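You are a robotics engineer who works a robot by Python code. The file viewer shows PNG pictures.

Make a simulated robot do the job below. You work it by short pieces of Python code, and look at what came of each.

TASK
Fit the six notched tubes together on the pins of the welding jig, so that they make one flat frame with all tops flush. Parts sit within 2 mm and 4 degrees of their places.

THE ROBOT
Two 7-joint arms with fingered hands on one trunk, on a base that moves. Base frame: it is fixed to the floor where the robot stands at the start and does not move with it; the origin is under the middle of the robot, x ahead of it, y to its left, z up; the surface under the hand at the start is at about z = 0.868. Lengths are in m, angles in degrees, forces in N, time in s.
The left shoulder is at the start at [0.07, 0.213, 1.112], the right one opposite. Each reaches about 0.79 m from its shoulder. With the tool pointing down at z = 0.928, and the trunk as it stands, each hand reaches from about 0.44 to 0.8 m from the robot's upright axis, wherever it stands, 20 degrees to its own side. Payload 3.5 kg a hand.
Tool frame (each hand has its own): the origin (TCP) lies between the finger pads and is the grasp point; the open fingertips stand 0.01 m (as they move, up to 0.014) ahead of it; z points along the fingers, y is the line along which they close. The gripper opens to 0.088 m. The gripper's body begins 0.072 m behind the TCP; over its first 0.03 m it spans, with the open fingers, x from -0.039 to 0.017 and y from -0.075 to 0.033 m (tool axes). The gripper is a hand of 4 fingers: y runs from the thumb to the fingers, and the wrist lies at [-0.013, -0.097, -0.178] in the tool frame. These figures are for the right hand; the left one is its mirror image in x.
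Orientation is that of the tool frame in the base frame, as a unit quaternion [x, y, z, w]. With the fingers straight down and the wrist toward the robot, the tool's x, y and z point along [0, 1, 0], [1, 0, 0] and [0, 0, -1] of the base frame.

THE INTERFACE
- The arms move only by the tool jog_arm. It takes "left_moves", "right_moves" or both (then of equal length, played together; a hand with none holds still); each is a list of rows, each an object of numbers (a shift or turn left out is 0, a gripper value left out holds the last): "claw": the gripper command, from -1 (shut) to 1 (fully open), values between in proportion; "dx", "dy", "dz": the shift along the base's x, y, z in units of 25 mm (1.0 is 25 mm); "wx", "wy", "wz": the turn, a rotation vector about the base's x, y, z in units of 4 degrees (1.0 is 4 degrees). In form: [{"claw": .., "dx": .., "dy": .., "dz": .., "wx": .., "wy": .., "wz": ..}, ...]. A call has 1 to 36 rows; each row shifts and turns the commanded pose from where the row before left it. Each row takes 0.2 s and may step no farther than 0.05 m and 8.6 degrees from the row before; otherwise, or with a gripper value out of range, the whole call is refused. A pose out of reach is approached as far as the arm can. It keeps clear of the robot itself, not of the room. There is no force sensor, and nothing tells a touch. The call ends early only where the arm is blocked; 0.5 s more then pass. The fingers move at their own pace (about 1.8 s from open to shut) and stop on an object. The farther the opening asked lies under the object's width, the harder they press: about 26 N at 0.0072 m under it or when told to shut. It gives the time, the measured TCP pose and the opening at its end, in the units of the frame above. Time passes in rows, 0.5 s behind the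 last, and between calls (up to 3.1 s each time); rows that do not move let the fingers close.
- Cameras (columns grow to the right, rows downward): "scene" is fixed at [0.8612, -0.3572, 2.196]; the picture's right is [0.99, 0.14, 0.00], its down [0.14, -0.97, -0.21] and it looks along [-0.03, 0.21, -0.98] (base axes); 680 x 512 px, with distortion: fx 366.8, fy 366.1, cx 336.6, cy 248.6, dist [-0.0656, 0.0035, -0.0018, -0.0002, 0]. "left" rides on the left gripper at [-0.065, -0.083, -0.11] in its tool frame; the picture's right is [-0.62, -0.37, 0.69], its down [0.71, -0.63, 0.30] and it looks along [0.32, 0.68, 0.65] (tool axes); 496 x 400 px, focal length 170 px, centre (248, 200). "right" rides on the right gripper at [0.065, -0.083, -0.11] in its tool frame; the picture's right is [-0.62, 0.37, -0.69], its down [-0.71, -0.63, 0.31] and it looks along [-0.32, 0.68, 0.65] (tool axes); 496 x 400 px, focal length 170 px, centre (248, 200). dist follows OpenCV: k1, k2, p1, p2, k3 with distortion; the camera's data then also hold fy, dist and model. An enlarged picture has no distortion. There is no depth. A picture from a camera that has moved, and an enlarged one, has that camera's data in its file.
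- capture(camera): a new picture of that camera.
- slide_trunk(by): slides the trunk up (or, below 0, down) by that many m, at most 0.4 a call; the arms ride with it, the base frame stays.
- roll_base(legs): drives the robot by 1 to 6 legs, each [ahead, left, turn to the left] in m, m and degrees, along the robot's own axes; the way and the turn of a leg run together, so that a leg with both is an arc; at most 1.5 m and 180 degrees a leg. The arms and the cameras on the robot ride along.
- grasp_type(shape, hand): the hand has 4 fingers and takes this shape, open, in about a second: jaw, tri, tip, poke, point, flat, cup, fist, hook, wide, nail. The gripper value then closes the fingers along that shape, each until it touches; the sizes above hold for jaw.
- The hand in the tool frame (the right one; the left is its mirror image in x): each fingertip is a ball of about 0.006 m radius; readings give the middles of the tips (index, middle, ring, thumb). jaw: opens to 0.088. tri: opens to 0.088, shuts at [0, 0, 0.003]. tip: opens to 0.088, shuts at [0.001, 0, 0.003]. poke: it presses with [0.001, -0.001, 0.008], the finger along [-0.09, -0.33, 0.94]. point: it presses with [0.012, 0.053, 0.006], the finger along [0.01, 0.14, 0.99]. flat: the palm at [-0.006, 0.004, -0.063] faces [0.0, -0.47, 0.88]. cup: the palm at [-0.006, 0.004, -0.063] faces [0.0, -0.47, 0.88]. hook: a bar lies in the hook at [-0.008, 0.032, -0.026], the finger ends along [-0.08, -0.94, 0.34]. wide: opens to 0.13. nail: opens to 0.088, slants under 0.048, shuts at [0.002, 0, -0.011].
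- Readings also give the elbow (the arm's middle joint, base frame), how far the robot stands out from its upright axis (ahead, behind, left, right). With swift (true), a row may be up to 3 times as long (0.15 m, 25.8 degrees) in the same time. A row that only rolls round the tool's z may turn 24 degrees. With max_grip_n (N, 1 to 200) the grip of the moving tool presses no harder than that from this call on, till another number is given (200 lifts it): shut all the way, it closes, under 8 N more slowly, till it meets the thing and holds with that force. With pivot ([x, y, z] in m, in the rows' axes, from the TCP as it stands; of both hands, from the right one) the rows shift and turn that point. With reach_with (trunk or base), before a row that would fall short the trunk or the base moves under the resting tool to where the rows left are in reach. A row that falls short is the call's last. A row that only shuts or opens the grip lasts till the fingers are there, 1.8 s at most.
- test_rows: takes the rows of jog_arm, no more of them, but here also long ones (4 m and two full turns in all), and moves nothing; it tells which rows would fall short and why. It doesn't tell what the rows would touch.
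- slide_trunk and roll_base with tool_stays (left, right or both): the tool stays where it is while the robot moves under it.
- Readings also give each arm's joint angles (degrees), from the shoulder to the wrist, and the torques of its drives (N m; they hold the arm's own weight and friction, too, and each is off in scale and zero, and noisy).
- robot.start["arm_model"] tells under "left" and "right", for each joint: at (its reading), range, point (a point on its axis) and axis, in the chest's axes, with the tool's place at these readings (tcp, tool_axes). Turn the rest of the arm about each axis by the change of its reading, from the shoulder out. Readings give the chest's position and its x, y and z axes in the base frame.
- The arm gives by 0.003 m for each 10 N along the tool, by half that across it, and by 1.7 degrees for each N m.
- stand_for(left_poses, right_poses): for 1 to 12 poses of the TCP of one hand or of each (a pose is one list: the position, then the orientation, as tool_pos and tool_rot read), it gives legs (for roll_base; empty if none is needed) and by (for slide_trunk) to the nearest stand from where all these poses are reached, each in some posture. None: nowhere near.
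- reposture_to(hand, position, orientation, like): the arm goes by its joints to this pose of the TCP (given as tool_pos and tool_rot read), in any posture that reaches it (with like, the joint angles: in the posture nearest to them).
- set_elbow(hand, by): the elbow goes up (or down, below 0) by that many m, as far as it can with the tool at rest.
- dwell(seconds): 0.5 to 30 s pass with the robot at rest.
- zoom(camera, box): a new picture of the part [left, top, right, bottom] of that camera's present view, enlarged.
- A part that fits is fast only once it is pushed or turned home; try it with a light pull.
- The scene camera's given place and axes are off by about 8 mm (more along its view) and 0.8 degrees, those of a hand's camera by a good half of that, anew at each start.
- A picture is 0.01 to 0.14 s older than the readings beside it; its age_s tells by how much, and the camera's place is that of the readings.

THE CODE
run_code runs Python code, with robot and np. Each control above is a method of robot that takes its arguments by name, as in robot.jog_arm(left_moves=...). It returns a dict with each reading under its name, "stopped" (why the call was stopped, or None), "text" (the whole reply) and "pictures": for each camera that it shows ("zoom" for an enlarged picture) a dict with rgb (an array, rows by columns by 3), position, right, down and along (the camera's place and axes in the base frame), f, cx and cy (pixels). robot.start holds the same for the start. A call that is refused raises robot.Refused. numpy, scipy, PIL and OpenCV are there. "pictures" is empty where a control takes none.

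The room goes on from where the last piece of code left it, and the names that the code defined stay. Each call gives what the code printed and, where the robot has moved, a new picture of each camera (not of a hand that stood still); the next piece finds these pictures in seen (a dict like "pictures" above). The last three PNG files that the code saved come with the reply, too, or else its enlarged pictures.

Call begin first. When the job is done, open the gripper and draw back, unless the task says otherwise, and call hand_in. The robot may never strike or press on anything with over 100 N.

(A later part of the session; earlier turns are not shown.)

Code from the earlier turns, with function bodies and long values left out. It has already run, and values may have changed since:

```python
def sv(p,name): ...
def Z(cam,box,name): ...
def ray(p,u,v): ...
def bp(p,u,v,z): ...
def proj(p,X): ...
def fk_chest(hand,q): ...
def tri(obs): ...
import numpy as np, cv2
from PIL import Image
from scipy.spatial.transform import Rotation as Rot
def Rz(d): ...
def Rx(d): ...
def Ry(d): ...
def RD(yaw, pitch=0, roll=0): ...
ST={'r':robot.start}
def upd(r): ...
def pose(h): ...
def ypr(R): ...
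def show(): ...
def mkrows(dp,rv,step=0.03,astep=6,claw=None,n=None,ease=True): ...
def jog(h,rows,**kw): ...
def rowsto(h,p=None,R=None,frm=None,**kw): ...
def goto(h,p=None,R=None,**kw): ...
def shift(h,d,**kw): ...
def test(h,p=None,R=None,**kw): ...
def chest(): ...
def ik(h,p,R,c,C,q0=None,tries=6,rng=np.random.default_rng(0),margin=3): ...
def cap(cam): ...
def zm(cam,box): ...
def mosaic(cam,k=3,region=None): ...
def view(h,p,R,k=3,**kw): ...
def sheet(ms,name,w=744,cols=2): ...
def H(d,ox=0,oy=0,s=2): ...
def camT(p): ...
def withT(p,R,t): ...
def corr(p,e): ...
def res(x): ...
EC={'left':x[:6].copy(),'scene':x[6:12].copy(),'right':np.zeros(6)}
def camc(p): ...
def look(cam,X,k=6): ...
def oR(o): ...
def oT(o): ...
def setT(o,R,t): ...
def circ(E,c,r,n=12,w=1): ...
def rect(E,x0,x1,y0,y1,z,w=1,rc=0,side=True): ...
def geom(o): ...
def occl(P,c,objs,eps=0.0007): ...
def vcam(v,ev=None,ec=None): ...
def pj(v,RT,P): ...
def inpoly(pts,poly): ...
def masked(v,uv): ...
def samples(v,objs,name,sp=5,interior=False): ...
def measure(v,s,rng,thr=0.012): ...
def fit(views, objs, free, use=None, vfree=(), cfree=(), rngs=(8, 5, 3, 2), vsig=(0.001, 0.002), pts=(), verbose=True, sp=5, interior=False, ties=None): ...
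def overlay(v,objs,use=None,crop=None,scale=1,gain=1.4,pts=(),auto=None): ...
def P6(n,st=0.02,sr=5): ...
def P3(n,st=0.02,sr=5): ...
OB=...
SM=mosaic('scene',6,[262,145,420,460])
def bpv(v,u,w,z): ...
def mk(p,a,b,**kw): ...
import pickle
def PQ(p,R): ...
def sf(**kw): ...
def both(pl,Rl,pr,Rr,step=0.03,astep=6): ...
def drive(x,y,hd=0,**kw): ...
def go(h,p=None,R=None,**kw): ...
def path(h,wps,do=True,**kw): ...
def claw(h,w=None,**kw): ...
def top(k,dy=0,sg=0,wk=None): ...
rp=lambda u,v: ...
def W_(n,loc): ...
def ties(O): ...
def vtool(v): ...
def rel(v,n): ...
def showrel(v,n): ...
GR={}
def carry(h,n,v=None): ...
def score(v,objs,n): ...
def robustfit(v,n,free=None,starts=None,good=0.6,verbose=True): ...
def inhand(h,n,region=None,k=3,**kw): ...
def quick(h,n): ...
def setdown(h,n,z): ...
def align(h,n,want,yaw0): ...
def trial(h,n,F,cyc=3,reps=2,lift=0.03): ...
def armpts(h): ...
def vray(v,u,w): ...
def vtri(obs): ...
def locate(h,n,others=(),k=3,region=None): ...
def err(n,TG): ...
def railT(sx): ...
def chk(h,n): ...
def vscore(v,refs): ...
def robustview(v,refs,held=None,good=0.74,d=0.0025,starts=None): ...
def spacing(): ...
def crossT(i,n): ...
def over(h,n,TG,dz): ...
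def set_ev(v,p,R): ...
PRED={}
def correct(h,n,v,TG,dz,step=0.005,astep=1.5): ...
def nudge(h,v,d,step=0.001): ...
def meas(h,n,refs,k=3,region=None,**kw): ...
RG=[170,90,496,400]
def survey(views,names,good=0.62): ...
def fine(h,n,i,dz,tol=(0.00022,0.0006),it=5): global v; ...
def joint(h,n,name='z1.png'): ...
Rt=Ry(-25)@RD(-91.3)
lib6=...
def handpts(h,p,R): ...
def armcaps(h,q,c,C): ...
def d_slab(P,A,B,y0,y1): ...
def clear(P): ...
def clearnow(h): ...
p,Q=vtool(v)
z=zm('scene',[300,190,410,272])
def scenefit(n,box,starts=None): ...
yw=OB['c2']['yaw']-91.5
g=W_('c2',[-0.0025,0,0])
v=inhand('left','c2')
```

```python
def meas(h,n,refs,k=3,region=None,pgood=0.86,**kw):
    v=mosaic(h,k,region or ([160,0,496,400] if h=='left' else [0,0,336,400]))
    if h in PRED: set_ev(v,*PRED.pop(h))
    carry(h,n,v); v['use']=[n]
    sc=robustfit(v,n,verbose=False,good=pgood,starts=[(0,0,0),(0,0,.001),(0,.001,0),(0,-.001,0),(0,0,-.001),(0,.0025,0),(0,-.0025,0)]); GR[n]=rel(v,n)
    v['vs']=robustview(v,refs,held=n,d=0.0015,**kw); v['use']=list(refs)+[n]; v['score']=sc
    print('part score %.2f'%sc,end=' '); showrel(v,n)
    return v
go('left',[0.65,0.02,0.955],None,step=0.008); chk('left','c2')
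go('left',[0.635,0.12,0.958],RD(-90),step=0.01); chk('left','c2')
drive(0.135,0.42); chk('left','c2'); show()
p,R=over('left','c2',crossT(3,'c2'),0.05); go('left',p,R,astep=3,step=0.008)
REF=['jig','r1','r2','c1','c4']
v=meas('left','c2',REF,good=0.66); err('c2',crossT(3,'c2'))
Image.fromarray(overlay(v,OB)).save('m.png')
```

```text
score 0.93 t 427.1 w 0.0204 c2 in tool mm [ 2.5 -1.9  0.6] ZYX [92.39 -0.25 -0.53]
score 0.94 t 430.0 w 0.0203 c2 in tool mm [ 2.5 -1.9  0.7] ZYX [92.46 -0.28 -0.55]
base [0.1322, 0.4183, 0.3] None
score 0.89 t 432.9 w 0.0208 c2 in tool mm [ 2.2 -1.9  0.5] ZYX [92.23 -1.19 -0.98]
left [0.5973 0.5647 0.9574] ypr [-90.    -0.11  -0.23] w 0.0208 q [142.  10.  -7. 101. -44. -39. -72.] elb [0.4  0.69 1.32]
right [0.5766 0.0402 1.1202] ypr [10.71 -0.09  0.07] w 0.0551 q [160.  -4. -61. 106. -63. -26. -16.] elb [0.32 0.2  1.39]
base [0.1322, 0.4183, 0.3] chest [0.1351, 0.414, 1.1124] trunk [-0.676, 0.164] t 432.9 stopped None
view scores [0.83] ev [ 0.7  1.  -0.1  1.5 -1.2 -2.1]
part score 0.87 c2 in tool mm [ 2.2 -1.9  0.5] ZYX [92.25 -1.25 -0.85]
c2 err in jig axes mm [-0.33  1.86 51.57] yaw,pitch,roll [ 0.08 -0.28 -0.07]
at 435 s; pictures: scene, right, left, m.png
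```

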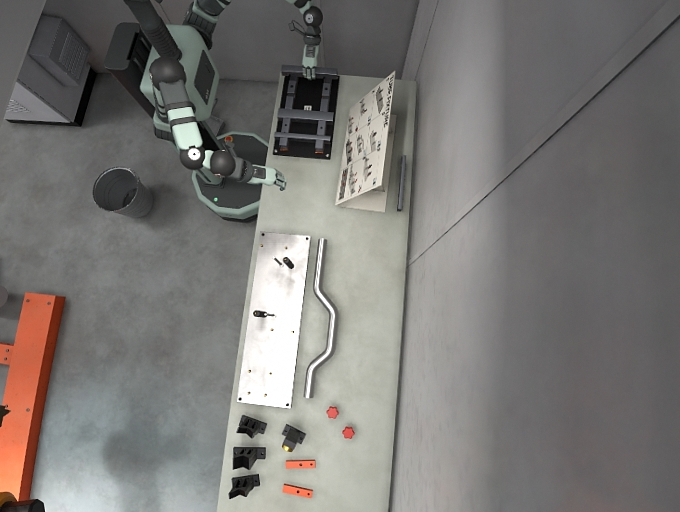

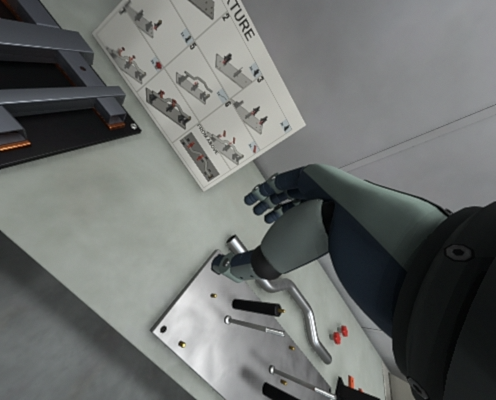

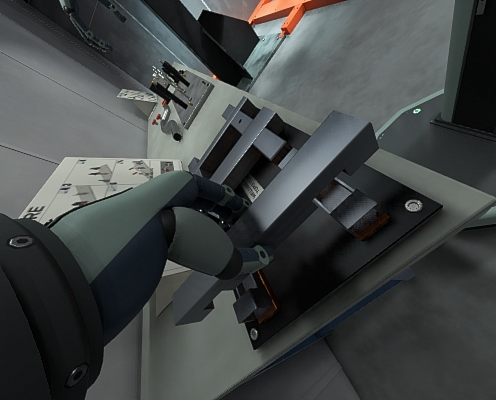

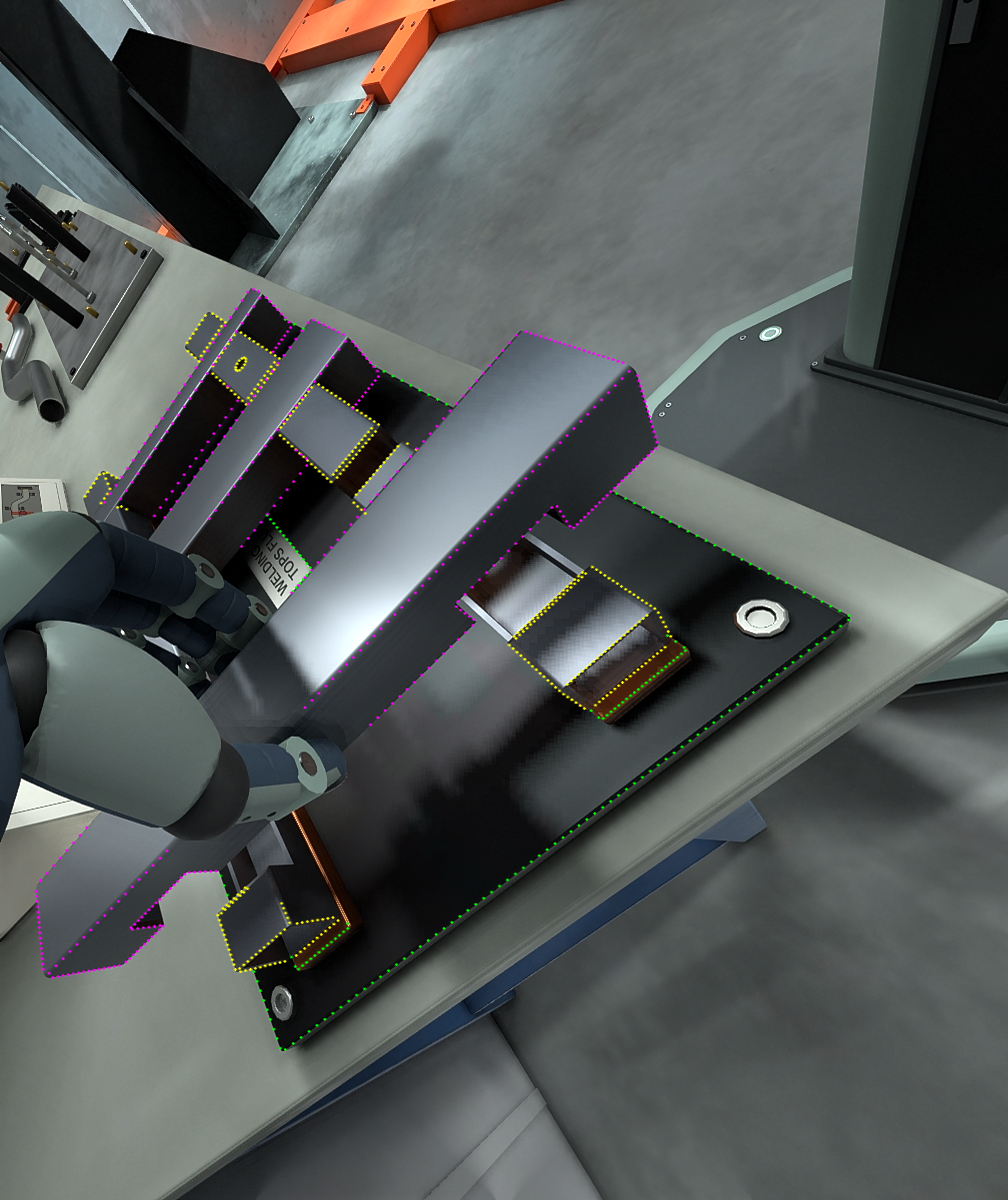

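```python
def insert(h,n,i):
    global v
    correct(h,n,v,crossT(i,n),0.034); v=meas(h,n,REF,good=0.66,region=RG); err(n,crossT(i,n))
    correct(h,n,v,crossT(i,n),0.0185,step=0.003)
    for k in range(5):
        v=meas(h,n,REF,good=0.62,region=RG); e,a_=err(n,crossT(i,n))
        if v['vs']<0.55 or v['score']<0.65: print('poor fit'); return False
        Rj=oT(OB['jig'])[0]
        if abs(e[0])<0.0003 and abs(e[1])<0.0009 and abs(a_[0])<0.5 and abs(a_[1])<0.6: break
        R,t=oT(OB[n]); Rt_,tt=crossT(i,n); half=(Rot.from_rotvec(0.6*Rot.from_matrix(Rt_@R.T).as_rotvec()).as_matrix()@R, np.r_[t[:2]+0.55*(tt[:2]-t[:2]),tt[2]])
        correct(h,n,v,half,0.0185,step=0.003)
    else: print('not converged'); return False
    nudge(h,v,Rj@np.array([-e[0]/2,-e[1]/2,0.0115-e[2]]))
    v=meas(h,n,REF,good=0.62,region=RG); e,a_=err(n,crossT(i,n))
    if e[2]<0.0132 and abs(a_[1])<1.0:
        nudge(h,v,Rj@np.array([-e[0]/2,-e[1]/2,-e[2]-0.0005]),step=0.0015)
        v=meas(h,n,REF,good=0.58,region=RG); e,a_=err(n,crossT(i,n)); return e[2]<0.001
    print('not engaged'); return False
ok=insert('left','c2',3); print(ok); joint('left','c2')
```

```text
move mm [  0.4   -1.84 -17.56] deg [ 0.06  0.28 -0.08]
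view scores [0.85] ev [ 1.3  0.2 -0.8 -1.6  0.5 -0.2]
part score 0.84 c2 in tool mm [ 2.3 -1.7  0.6] ZYX [94.29 -1.27 -0.77]
c2 err in jig axes mm [ 0.1   0.05 33.47] yaw,pitch,roll [2.07 0.18 0.4 ]
move mm [ -0.16   0.03 -14.96] deg [-0.39 -0.2  -2.07]
view scores [0.82] ev [ 1.1  0.6 -0.7 -1.9 -0.4 -0.1]
part score 0.84 c2 in tool mm [ 2.8 -1.6  0.6] ZYX [93.21 -0.04 -0.51]
c2 err in jig axes mm [ 0.04 -0.76 18.91] yaw,pitch,roll [-0.82  1.31  0.13]
move mm [-0.03  0.39 -0.45] deg [-0.06 -0.79  0.49]
view scores [0.82] ev [-0.2  0.6 -0.3  1.4  0.4 -0.5]
part score 0.81 c2 in tool mm [ 2.9 -1.5  0.6] ZYX [92.76  0.24 -0.46]
c2 err in jig axes mm [-0.02 -0.01 18.01] yaw,pitch,roll [-1.3   0.68  0.32]
move mm [ 0.03 -0.03  0.47] deg [-0.18 -0.42  0.78]
view scores [0.81] ev [ 1.2 -0.8  0.4  0.8 -0.1 -2.7]
part score 0.83 c2 in tool mm [ 2.9 -1.6  0.6] ZYX [92.81  0.24 -0.53]
c2 err in jig axes mm [-0.02 -0.   18.57] yaw,pitch,roll [-0.19  0.12 -0.17]
view scores [0.8] ev [ 1.   0.1 -0.7 -0.2 -0.5  0.2]
part score 0.81 c2 in tool mm [ 2.9 -1.6  0.6] ZYX [92.89  0.19 -0.42]
c2 err in jig axes mm [ 0.13 -0.27 11.36] yaw,pitch,roll [-0.13  0.1  -0.07]
view scores [0.79] ev [ 0.7  0.3  0.5  0.3  0.2 -1. ]
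part score 0.82 c2 in tool mm [ 2.4 -1.3  1.1] ZYX [93.26 -0.39 -0.15]
c2 err in jig axes mm [-0.17 -0.62 -0.52] yaw,pitch,roll [ 0.25 -0.48  0.22]
True
at 443 s; pictures: scene, left, z1.png
```

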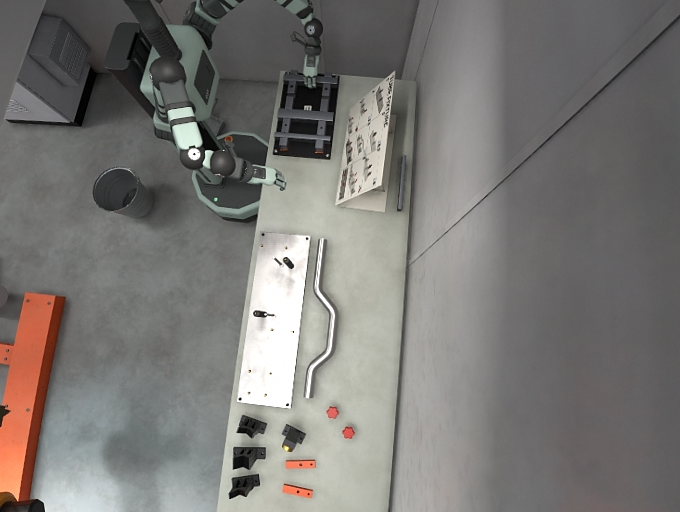

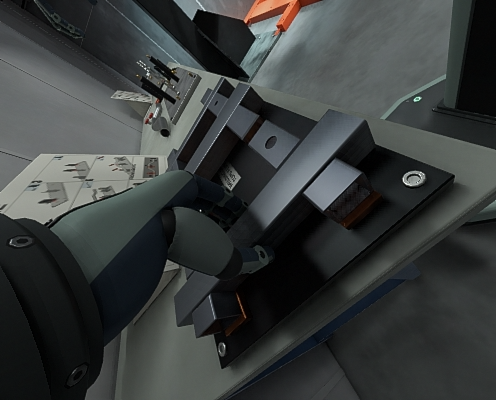

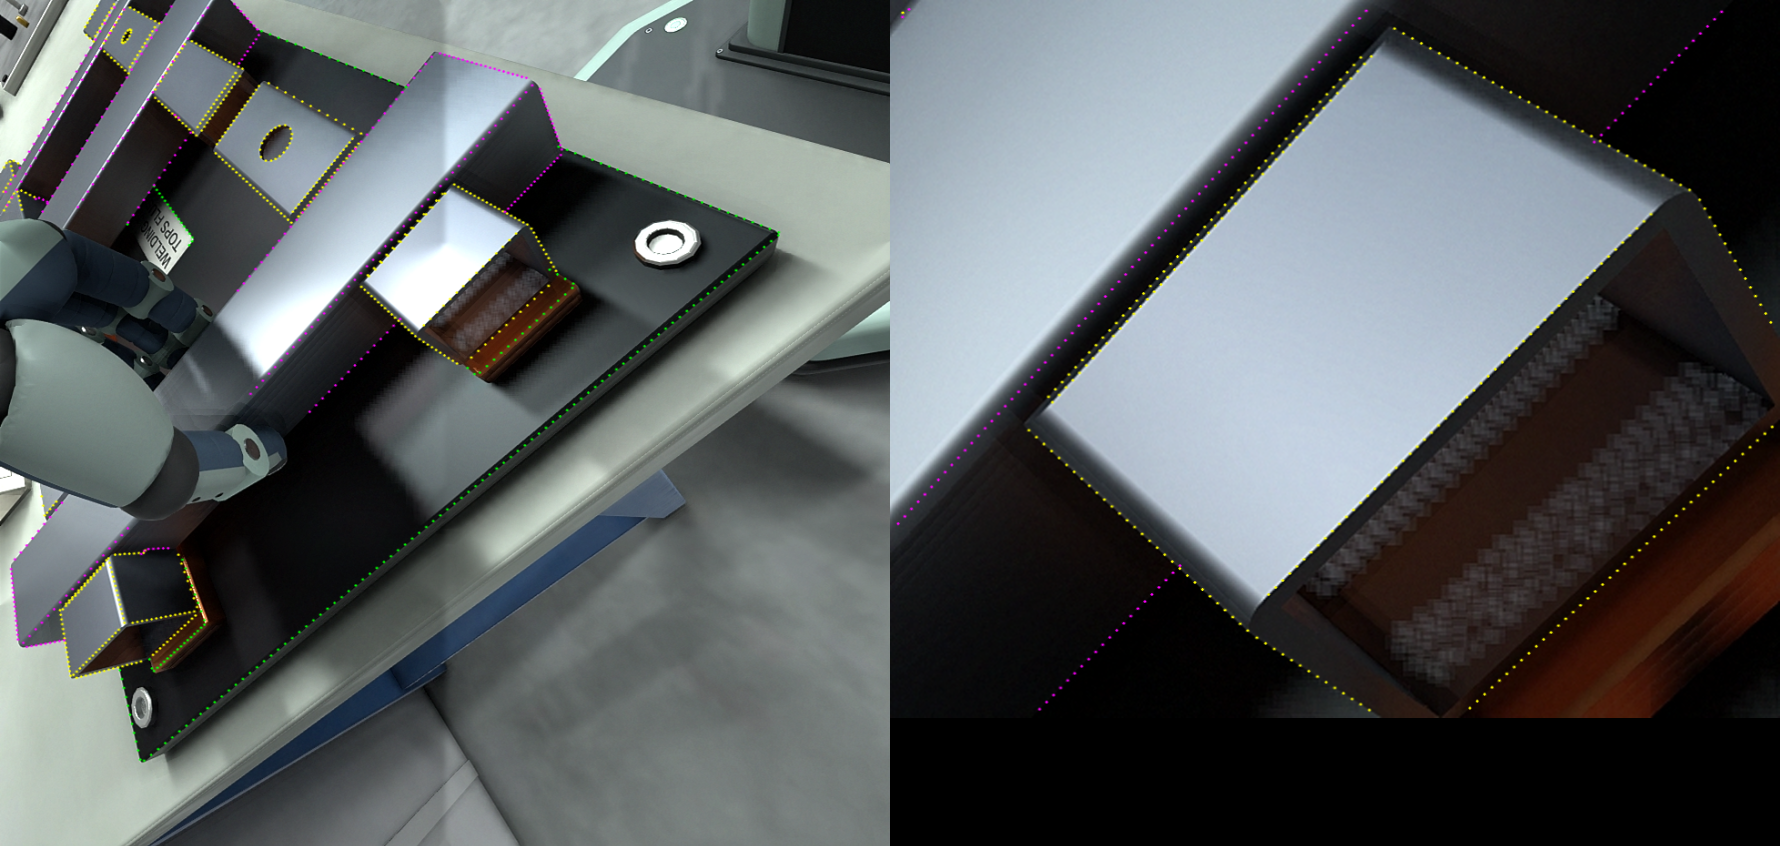

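```python
claw('left',0.05); shift('left',[0,0,0.05],step=0.01)
SV=survey([('left',[0.62,0.58,0.99],RD(-60)),('left',[0.63,0.58,1.0],RD(0))],['r1','r2','c1','c4','c2'])
for n in ('c1','c4','c2'): OB[n].update(z=0.8876,pit=0,rol=0)
pickle.dump(dict(OB=OB,EC=EC),open('state4.pkl','wb'))
Image.fromarray(overlay(SV[1],OB,crop=[600,100,1488,1200])).save('m.png')
go('left',[0.64,0.60,1.11],RD(0))
drive(0.17,-0.08); drive(0.325,-0.33); show()
claw('left',0.032)
Rt=RD(1,0,40)
for p in ([0.99,0.0,0.95],[1.012,0.075,0.90],[1.0155,0.104,0.869]): print(p,clear(handpts('left',np.array(p),Rt)))
path('left',[([0.96,-0.05,1.0],Rt),([1.01,0.06,0.915],Rt),([1.0155,0.104,0.869],Rt),([1.015,-0.05,0.869],Rt),([1.0,-0.18,0.869],Rt),([1.0,-0.2,0.92],Rt),([1.0,-0.08,0.93],RD(0)),([1.0,-0.08,0.864],RD(0))],do=False,step=0.048,astep=8.4,ease=False)
```

```text
left width 0.0503 [[-0.005, 0.0311, 0.0034], [0.009, 0.0306, 0.0034], [0.0226, 0.0315, -0.0001], [0.0, -0.0319, 0.0032]]
[0.6221 0.5794 0.9893] [-60.09   0.11   0.03]
view scores [0.68] ev [ 0.9  0.5  0.2 -1.8  0.1  0.2]
[0.6289 0.5815 1.0007] [-0.   -0.41  0.08]
view scores [0.77] ev [ 0.3  1.1  1.4  0.8  0.9 -1.5]
r1 err in jig axes mm [ 0.22  0.55 -0.45] yaw,pitch,roll [-0.1  0.   0. ]
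r2 err in jig axes mm [ 0.35  0.49 -0.45] yaw,pitch,roll [-0.1  0.   0. ]
r2 in r1 frame at holes [array([   0.2 , -140.13,    0.  ]), array([   0.2 , -140.12,    0.  ]), array([   0.2 , -140.12,    0.  ])]
c1 err in jig axes mm [-0.36  0.59 -0.01] yaw,pitch,roll [-0.16  0.15 -0.12]
c4 err in jig axes mm [ 0.28  0.09 -0.29] yaw,pitch,roll [-0.01 -0.11  0.12]
c2 err in jig axes mm [ 0.05 -0.48 -0.81] yaw,pitch,roll [ 0.11 -0.65  0.82]
base [0.1708, -0.0935, 0.5] None
base [0.3221, -0.3323, 0.4] None
left [ 0.8343 -0.1539  1.1081] ypr [-0.32  0.41  0.08] w 0.0507 q [170. -18. -15. 109. -26. -23.  13.] elb [ 0.47 -0.2   1.39]
right [ 0.7679 -0.711   1.1184] ypr [10.55 -0.01  0.16] w 0.0551 q [159.  -4. -61. 106. -63. -26. -15.] elb [ 0.51 -0.55  1.39]
base [0.3221, -0.3323, 0.4] chest [0.327, -0.3335, 1.1142] trunk [-0.676, 0.164] t 458.9 stopped None
left width 0.0334 [[-0.0047, 0.0222, 0.004], [0.009, 0.0218, 0.0031], [0.0222, 0.0227, 0.0], [-0.0001, -0.022, 0.0026]]
[0.99, 0.0, 0.95] {'board': 99, 'strut': 121, 'wall': 21, 'posts': 207, 'low': 114}
[1.012, 0.075, 0.9] {'board': 66, 'strut': 51, 'wall': -3, 'posts': 248, 'low': 64}
[1.0155, 0.104, 0.869] {'board': 52, 'strut': 24, 'wall': -8, 'posts': 264, 'low': 33}
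27 every row is in reach
left fingertips at the last pose, as now bent (base frame): [[1.022, -0.085, 0.861], [1.022, -0.071, 0.861], [1.023, -0.056, 0.864], [0.978, -0.08, 0.862]]
at 460 s; pictures: scene, right, left, m.png
```

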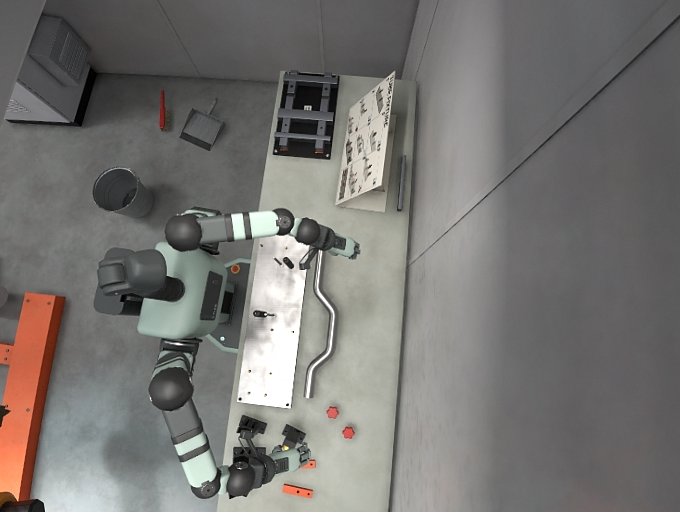

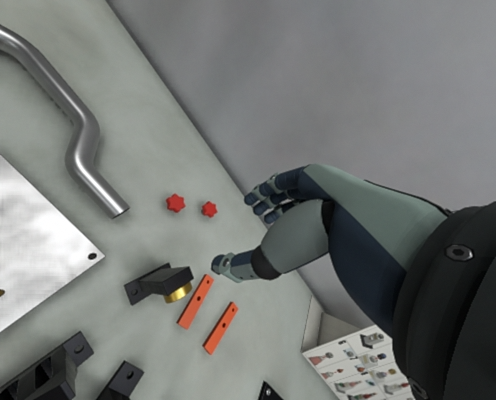

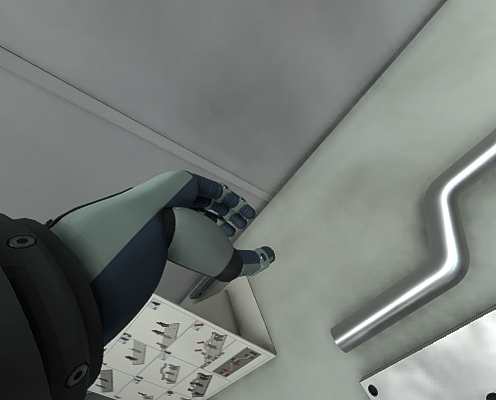

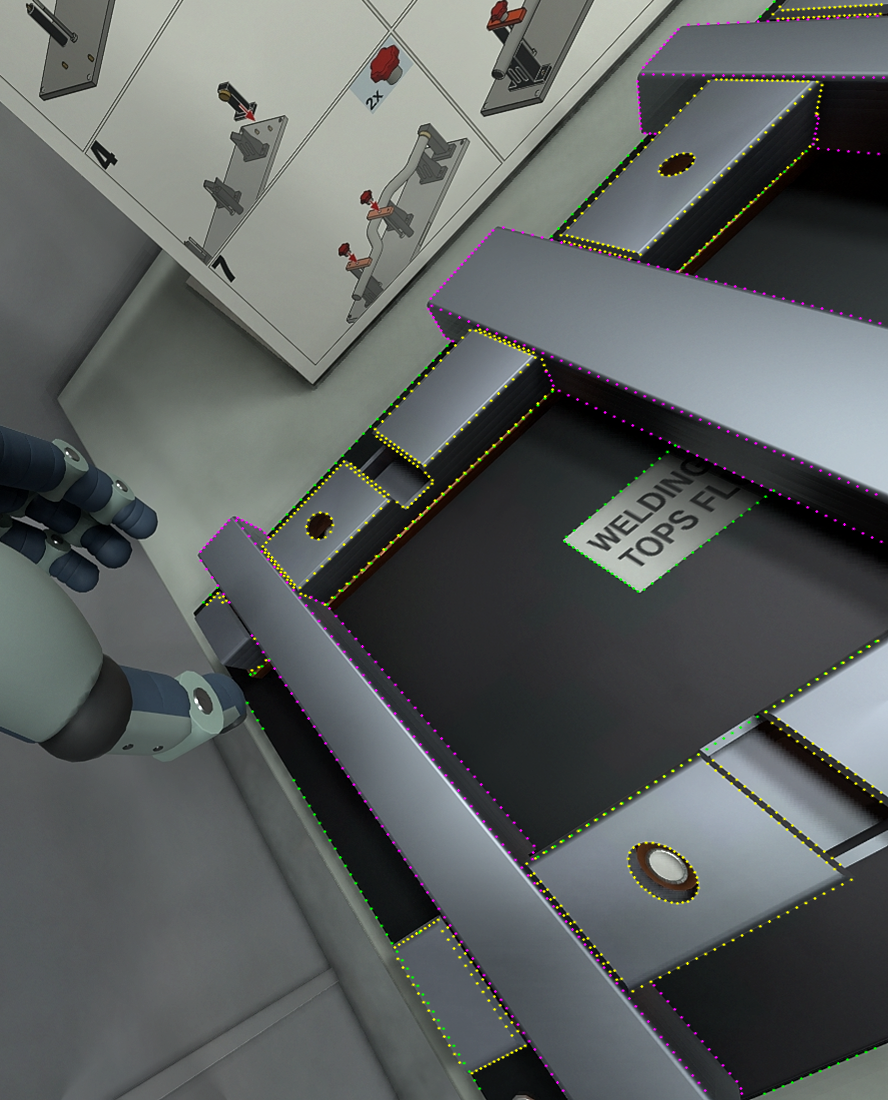

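```python
za=zm('scene',[390,215,470,275]); za['cam']='scene'
zb=zm('left',[150,110,300,231]); zb['cam']='left'
zc=look('scene',pose('left')[0]+[0,0,0.04],6)
p,R=pose('left')
im=cv2.resize(zc['rgb'],None,fx=1.4,fy=1.4)
for yy,col in ((0.03,(0,255,0)),(0.04,(255,255,0)),(0.05,(255,0,0))):
    for zz in (0,-0.02,-0.04,-0.06):
        for xx in (-0.005,0.009,0.023):
            u=pj(zc,vcam(zc),p+R@np.array([xx,yy,zz]))*1.4; cv2.circle(im,(int(u[0]),int(u[1])),1,col,-1)
Image.fromarray(im).save('z3.png'); Image.fromarray(np.clip(za['rgb']*1.4,0,255).astype(np.uint8)).save('z1.png'); Image.fromarray(np.clip(zb['rgb']*1.6,0,255).astype(np.uint8)).save('z2.png')
```

```text
at 460 s; pictures: z3.png, z1.png, z2.png
```

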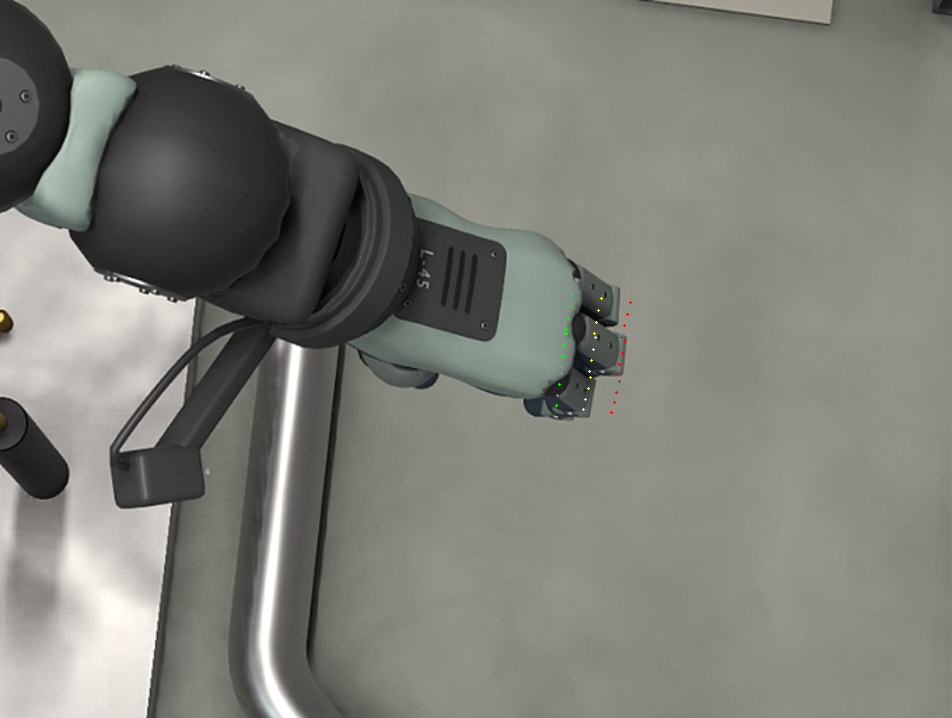

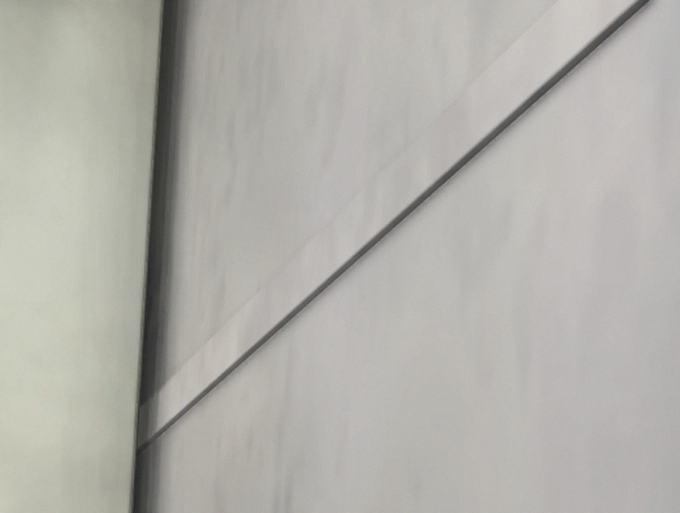

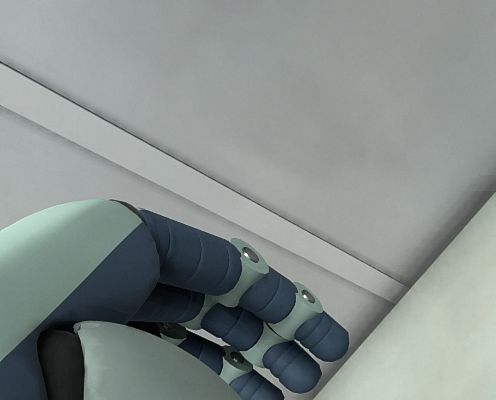

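```python
def hline(v,uvs):
    out=[]
    for u,w in uvs:
        o,d=vray(v,u+.5,w+.5); out.append(d[:2]/np.linalg.norm(d[:2]))
    print(np.degrees([np.arctan2(a[1],a[0]) for a in out])); return o[:2],np.mean(out,0)
for sa,sb in (([(145,444),(640,0)],[(0,63),(410,288)]),([(150,398),(558,0)],[(0,104),(396,304)])):
    o1,d1=hline(za,sa); o2,d2=hline(zb,sb); t=np.linalg.solve(np.c_[d1,-d2],o2-o1); print('seam edge',o1+t[0]*d1)
print('table edge',bpv(za,139,420,0.8505),bpv(za,163,5,0.8505))
```

```text
[49.2947 49.2161]
[17.9507 17.8984]
seam edge [ 1.0761 -0.1121]
[51.6139 51.5717]
[21.0061 21.0142]
seam edge [ 1.0741 -0.0932]
table edge [ 1.0657 -0.1093  0.8505] [1.0575 0.0824 0.8505]
at 460 s; pictures: none, as the robot has not moved
```

```python
lib6=lib6.replace("1.066-0.037","1.078-0.040").replace("(0.05,-0.03),(0.045,0.0)","(0.05,-0.03),(0.032,0.0)"); open('lib6.py','w').write(lib6); exec(lib6)
Rt=RD(1,-10,36)
for p in ([0.96,-0.05,1.0],[1.005,0.06,0.915],[1.0155,0.104,0.869],[1.015,-0.05,0.869],[1.0,-0.18,0.869]): print(p,clear(handpts('left',np.array(p),Rt)))
path('left',[([0.96,-0.05,1.0],Rt),([1.005,0.06,0.915],Rt),([1.0155,0.104,0.869],Rt),([1.015,-0.05,0.869],Rt),([1.0,-0.18,0.869],Rt)],do=False,step=0.04,astep=8,ease=False)
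go('left',[0.93,-0.08,1.02],Rt,step=0.02,astep=5); clearnow('left')
go('left',[1.0,0.04,0.925],Rt,step=0.015); clearnow('left'); show()
v=locate('left','c3')
Image.fromarray(overlay(v,OB,use=['c3'],gain=1.8)).save('m.png')
```

```text
[0.96, -0.05, 1.0] {'board': 107, 'strut': 170, 'wall': 69, 'posts': 167, 'low': 158}
[1.005, 0.06, 0.915] {'board': 58, 'strut': 61, 'wall': 19, 'posts': 221, 'low': 73}
[1.0155, 0.104, 0.869] {'board': 36, 'strut': 19, 'wall': 7, 'posts': 252, 'low': 27}
[1.015, -0.05, 0.869] {'board': 170, 'strut': 170, 'wall': 14, 'posts': 194, 'low': 27}
[1.0, -0.18, 0.869] {'board': 269, 'strut': 299, 'wall': 34, 'posts': 198, 'low': 27}
19 every row is in reach
left fingertips at the last pose, as now bent (base frame): [[1.023, -0.182, 0.867], [1.021, -0.17, 0.875], [1.02, -0.161, 0.886], [0.979, -0.179, 0.863]]
Traceback (most recent call last):
  File "code81", line 6, in <module>
    go('left',[0.93,-0.08,1.02],Rt,step=0.02,astep=5); clearnow('left')
    ~~^^^^^^^^^^^^^^^^^^^^^^^^^^^^^^^^^^^^^^^^^^^^^^^
RuntimeError: left hand would fall short: row 4 (row 4: the arm would meet the robot's body; short by 0.01 m and 2.0 degrees; another posture of the arm reaches the last pose; with reach_with the robot looks for a place from which the rows are in reach)
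left fingertips at the last pose, as now bent (base frame): [[0.953, -0.081, 1.018], [0.952, -0.07, 1.026], [0.95, -0.061, 1.037], [0.909, -0.079, 1.014]]
at 460 s; pictures: scene
```

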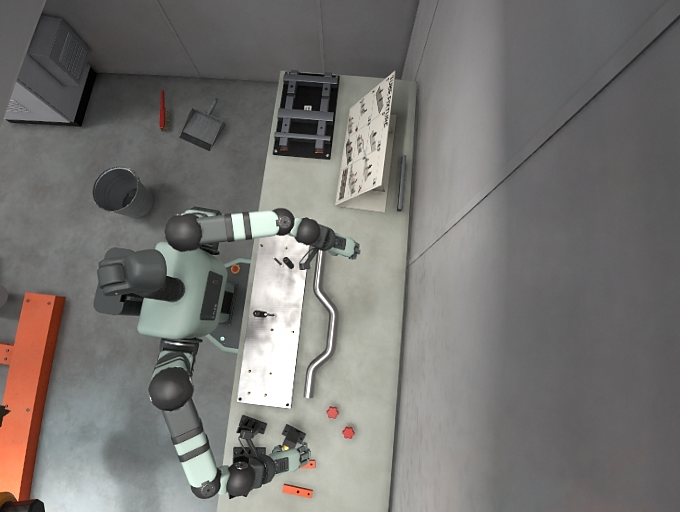

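```python
go('left',[0.95,-0.10,1.0],RD(0,-5,0),step=0.02); clearnow('left')
go('left',[0.975,-0.04,0.96],Rt,step=0.02,astep=5); clearnow('left')
go('left',[1.0,0.04,0.925],Rt,step=0.015); clearnow('left'); show()
v=locate('left','c3')
Image.fromarray(overlay(v,OB,use=['c3'],gain=1.8)).save('m.png')
```

```text
hand {'board': 120, 'strut': 190, 'wall': 79, 'posts': 185, 'low': 200} arm {'board': 127, 'strut': 196, 'wall': 160, 'posts': 151, 'low': 199}
hand {'board': 118, 'strut': 162, 'wall': 53, 'posts': 167, 'low': 118} arm {'board': 148, 'strut': 218, 'wall': 143, 'posts': 122, 'low': 170}
hand {'board': 71, 'strut': 80, 'wall': 25, 'posts': 208, 'low': 83} arm {'board': 71, 'strut': 135, 'wall': 113, 'posts': 109, 'low': 136}
left [1.0002 0.0391 0.9247] ypr [ 0.43 -9.69 36.01] w 0.0329 q [121.  -3. -11.  78.  19.   6. -14.] elb [ 0.66 -0.13  1.24]
right [ 0.7672 -0.7098  1.1195] ypr [10.55 -0.09  0.07] w 0.0551 q [160.  -4. -61. 106. -63. -26. -16.] elb [ 0.51 -0.54  1.39]
base [0.3221, -0.3324, 0.4] chest [0.3265, -0.3328, 1.1141] trunk [-0.676, 0.164] t 467.0 stopped None
c3 score 0.83 pos [1012.   201.9  865.6] ypr [91.18 -0.12 -0.08]
c3 in tool mm [ 96.9   3.3 144.4] ZYX [90.7  35.75  9.99]
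at 467 s; pictures: scene, left, m.png
```

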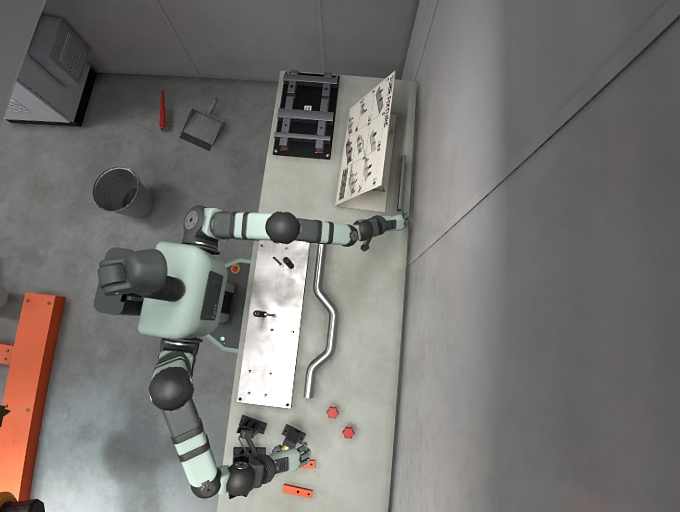

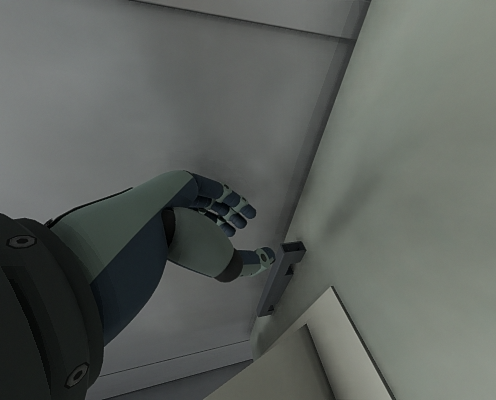

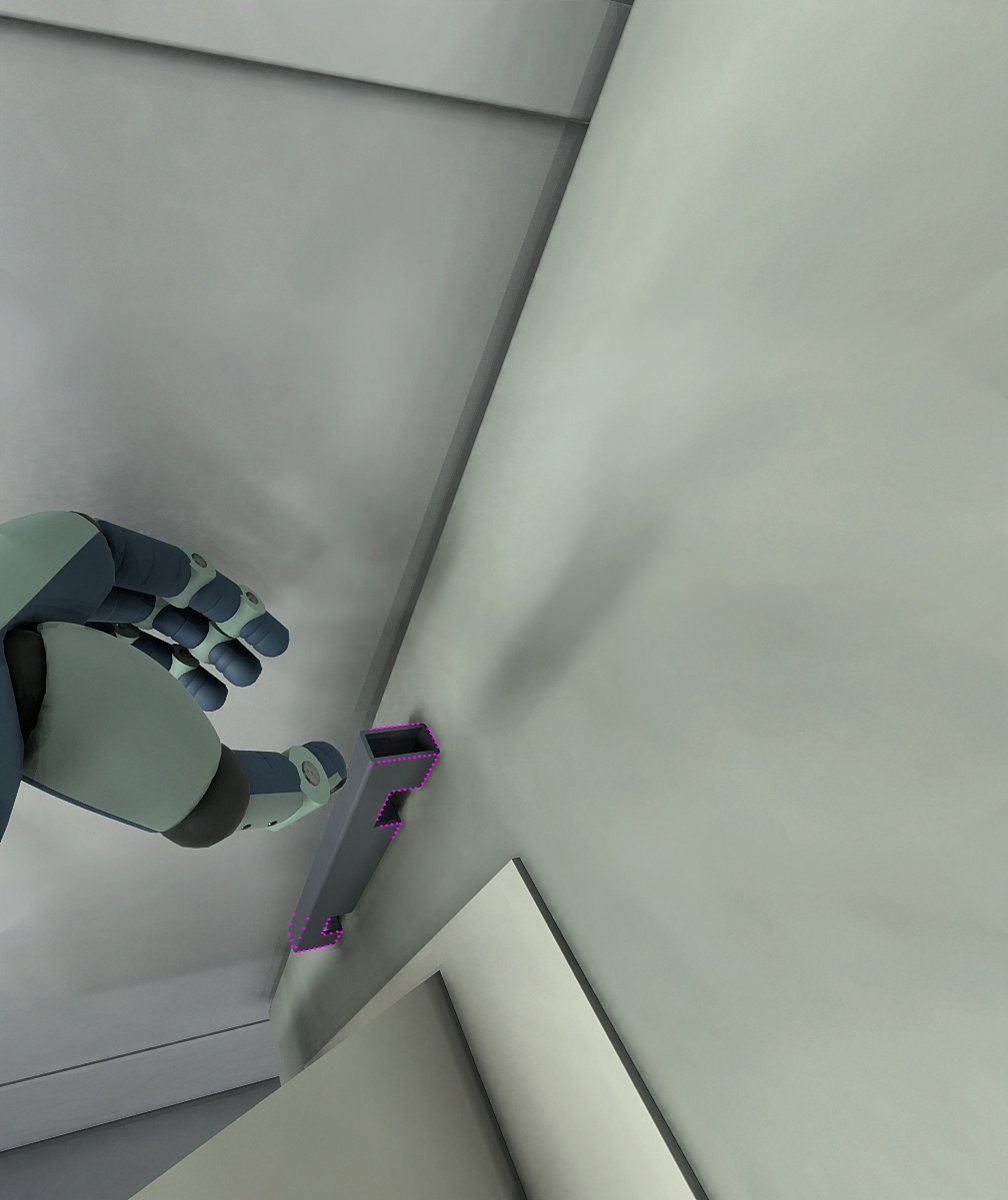

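```python
print('base corner',bpv(v,515,858,0.855),'prop foot',bpv(v,440,972,0.855),bpv(SM,753,281,0.855))
pf=bpv(v,440,972,0.855)
lib6=lib6.replace("(0.962,0.855),(0.905,1.085),0.15,0.45","(%.3f,0.855),(0.905,1.085),%.3f,0.45"%(pf[0],pf[1]-0.003)); open('lib6.py','w').write(lib6); exec(lib6)
g=W_('c3',[-0.098,0.001,0.0025]); print(g,clear(handpts('left',g,Rt)))
p,Q=vtool(v); g0=g+np.array([0,-0.028,0.012])
shift('left',g0-p,step=0.008); clearnow('left')
v=locate('left','c3'); p,Q=vtool(v); g=W_('c3',[-0.098,0.001,0.0025]); print(g-p)
Image.fromarray(overlay(v,OB,use=['c3'],gain=1.8)).save('m.png')
sv(look('scene',pose('left')[0],6),'z1.png')
```

```text
base corner [0.9599 0.0753 0.855 ] prop foot [0.9504 0.1593 0.855 ] [0.9522 0.1632 0.855 ]
[1.013  0.1039 0.8679] {'board': 35, 'strut': 29, 'wall': 10, 'posts': 250, 'low': 26}
hand {'board': 53, 'strut': 51, 'wall': 12, 'posts': 235, 'low': 39} arm {'board': 50, 'strut': 102, 'wall': 99, 'posts': 89, 'low': 91}
c3 score 0.95 pos [1012.7  202.   865.5] ypr [91.21 -0.06 -0.03]
c3 in tool mm [91.9 -1.2 84.6] ZYX [90.68 35.77 10.08]
[ 0.0009  0.0261 -0.0122]
at 469 s; pictures: scene, left, m.png, z1.png
```

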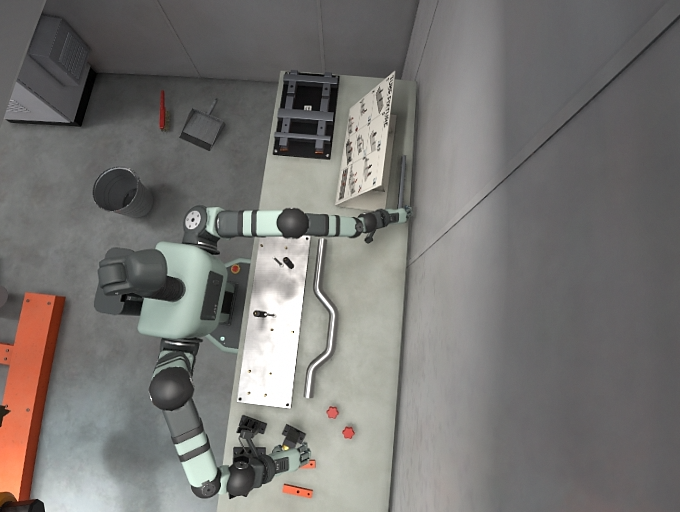

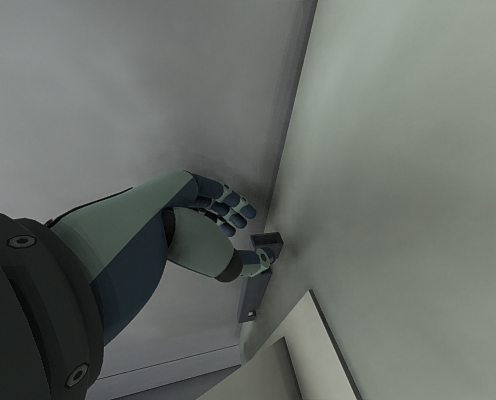

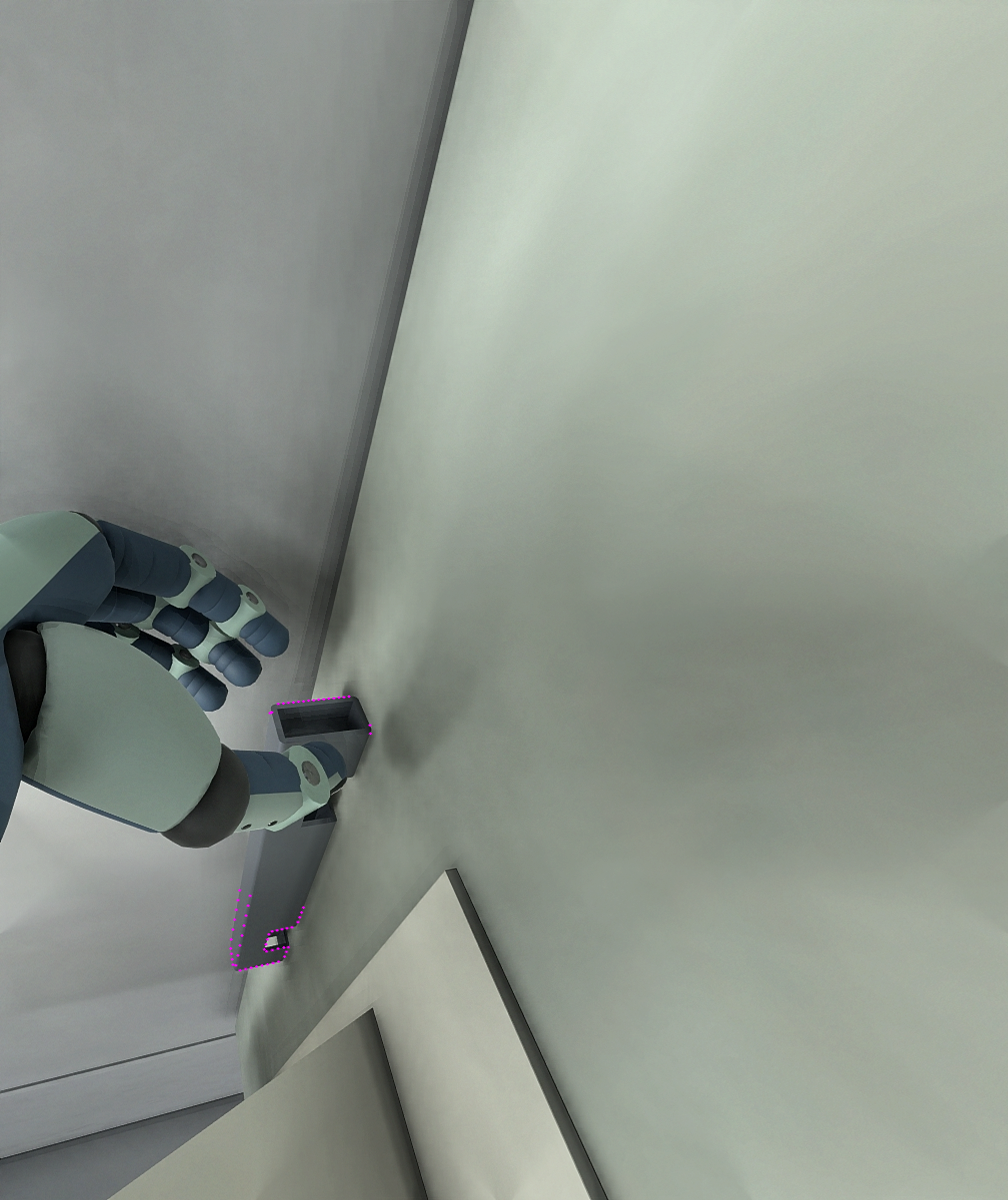

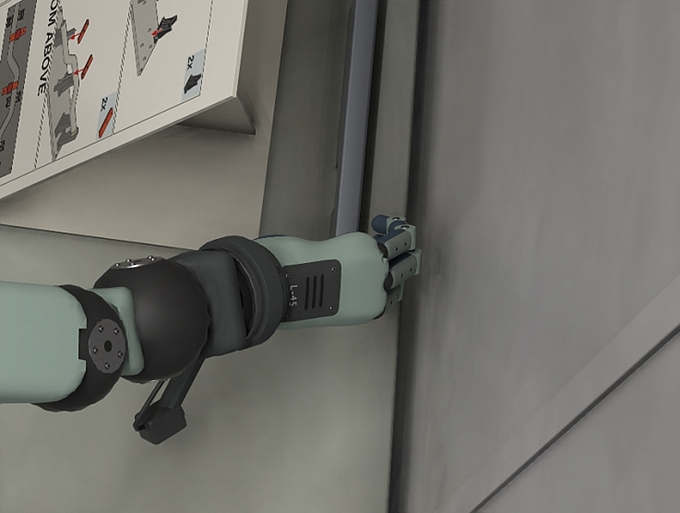

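```python
shift('left',g-p+np.array([0.0008,0,0]),step=0.004); clearnow('left')
claw('left',max_grip_n=8); upd(robot.dwell(seconds=0.8)); print(ST['r']['left_gripper_width'],ST['r']['left_fingertips'])
v=locate('left','c3')
shift('left',[0.0006,-0.03,0],step=0.004)
v=inhand('left','c3')
Image.fromarray(overlay(v,OB,use=['c3'],gain=1.8)).save('m.png')
```

```text
hand {'board': 34, 'strut': 30, 'wall': 9, 'posts': 252, 'low': 27} arm {'board': 27, 'strut': 76, 'wall': 96, 'posts': 86, 'low': 79}
left width 0.013 [[-0.0058, 0.0079, 0.0036], [0.0088, 0.0105, 0.0036], [0.0223, 0.0112, 0.0002], [-0.0004, -0.0166, 0.0016]]
0.0123 [[-0.0043, 0.0087, 0.0026], [0.0102, 0.0109, 0.0028], [0.0223, 0.0112, 0.0002], [0.0002, -0.015, 0.002]]
c3 score 0.72 pos [1013.1  203.5  865.3] ypr [91.28 -0.12  0.17]
c3 in tool mm [78.5 -0.9 60.7] ZYX [90.81 35.69 10.3 ]
c3 score 0.69 pos [1013.   171.3  865.8] ypr [91.75 -0.04  0.3 ]
c3 in tool mm [78.5 -1.8 60.3] ZYX [91.36 35.7  10.74]
at 476 s; pictures: scene, left, m.png
```

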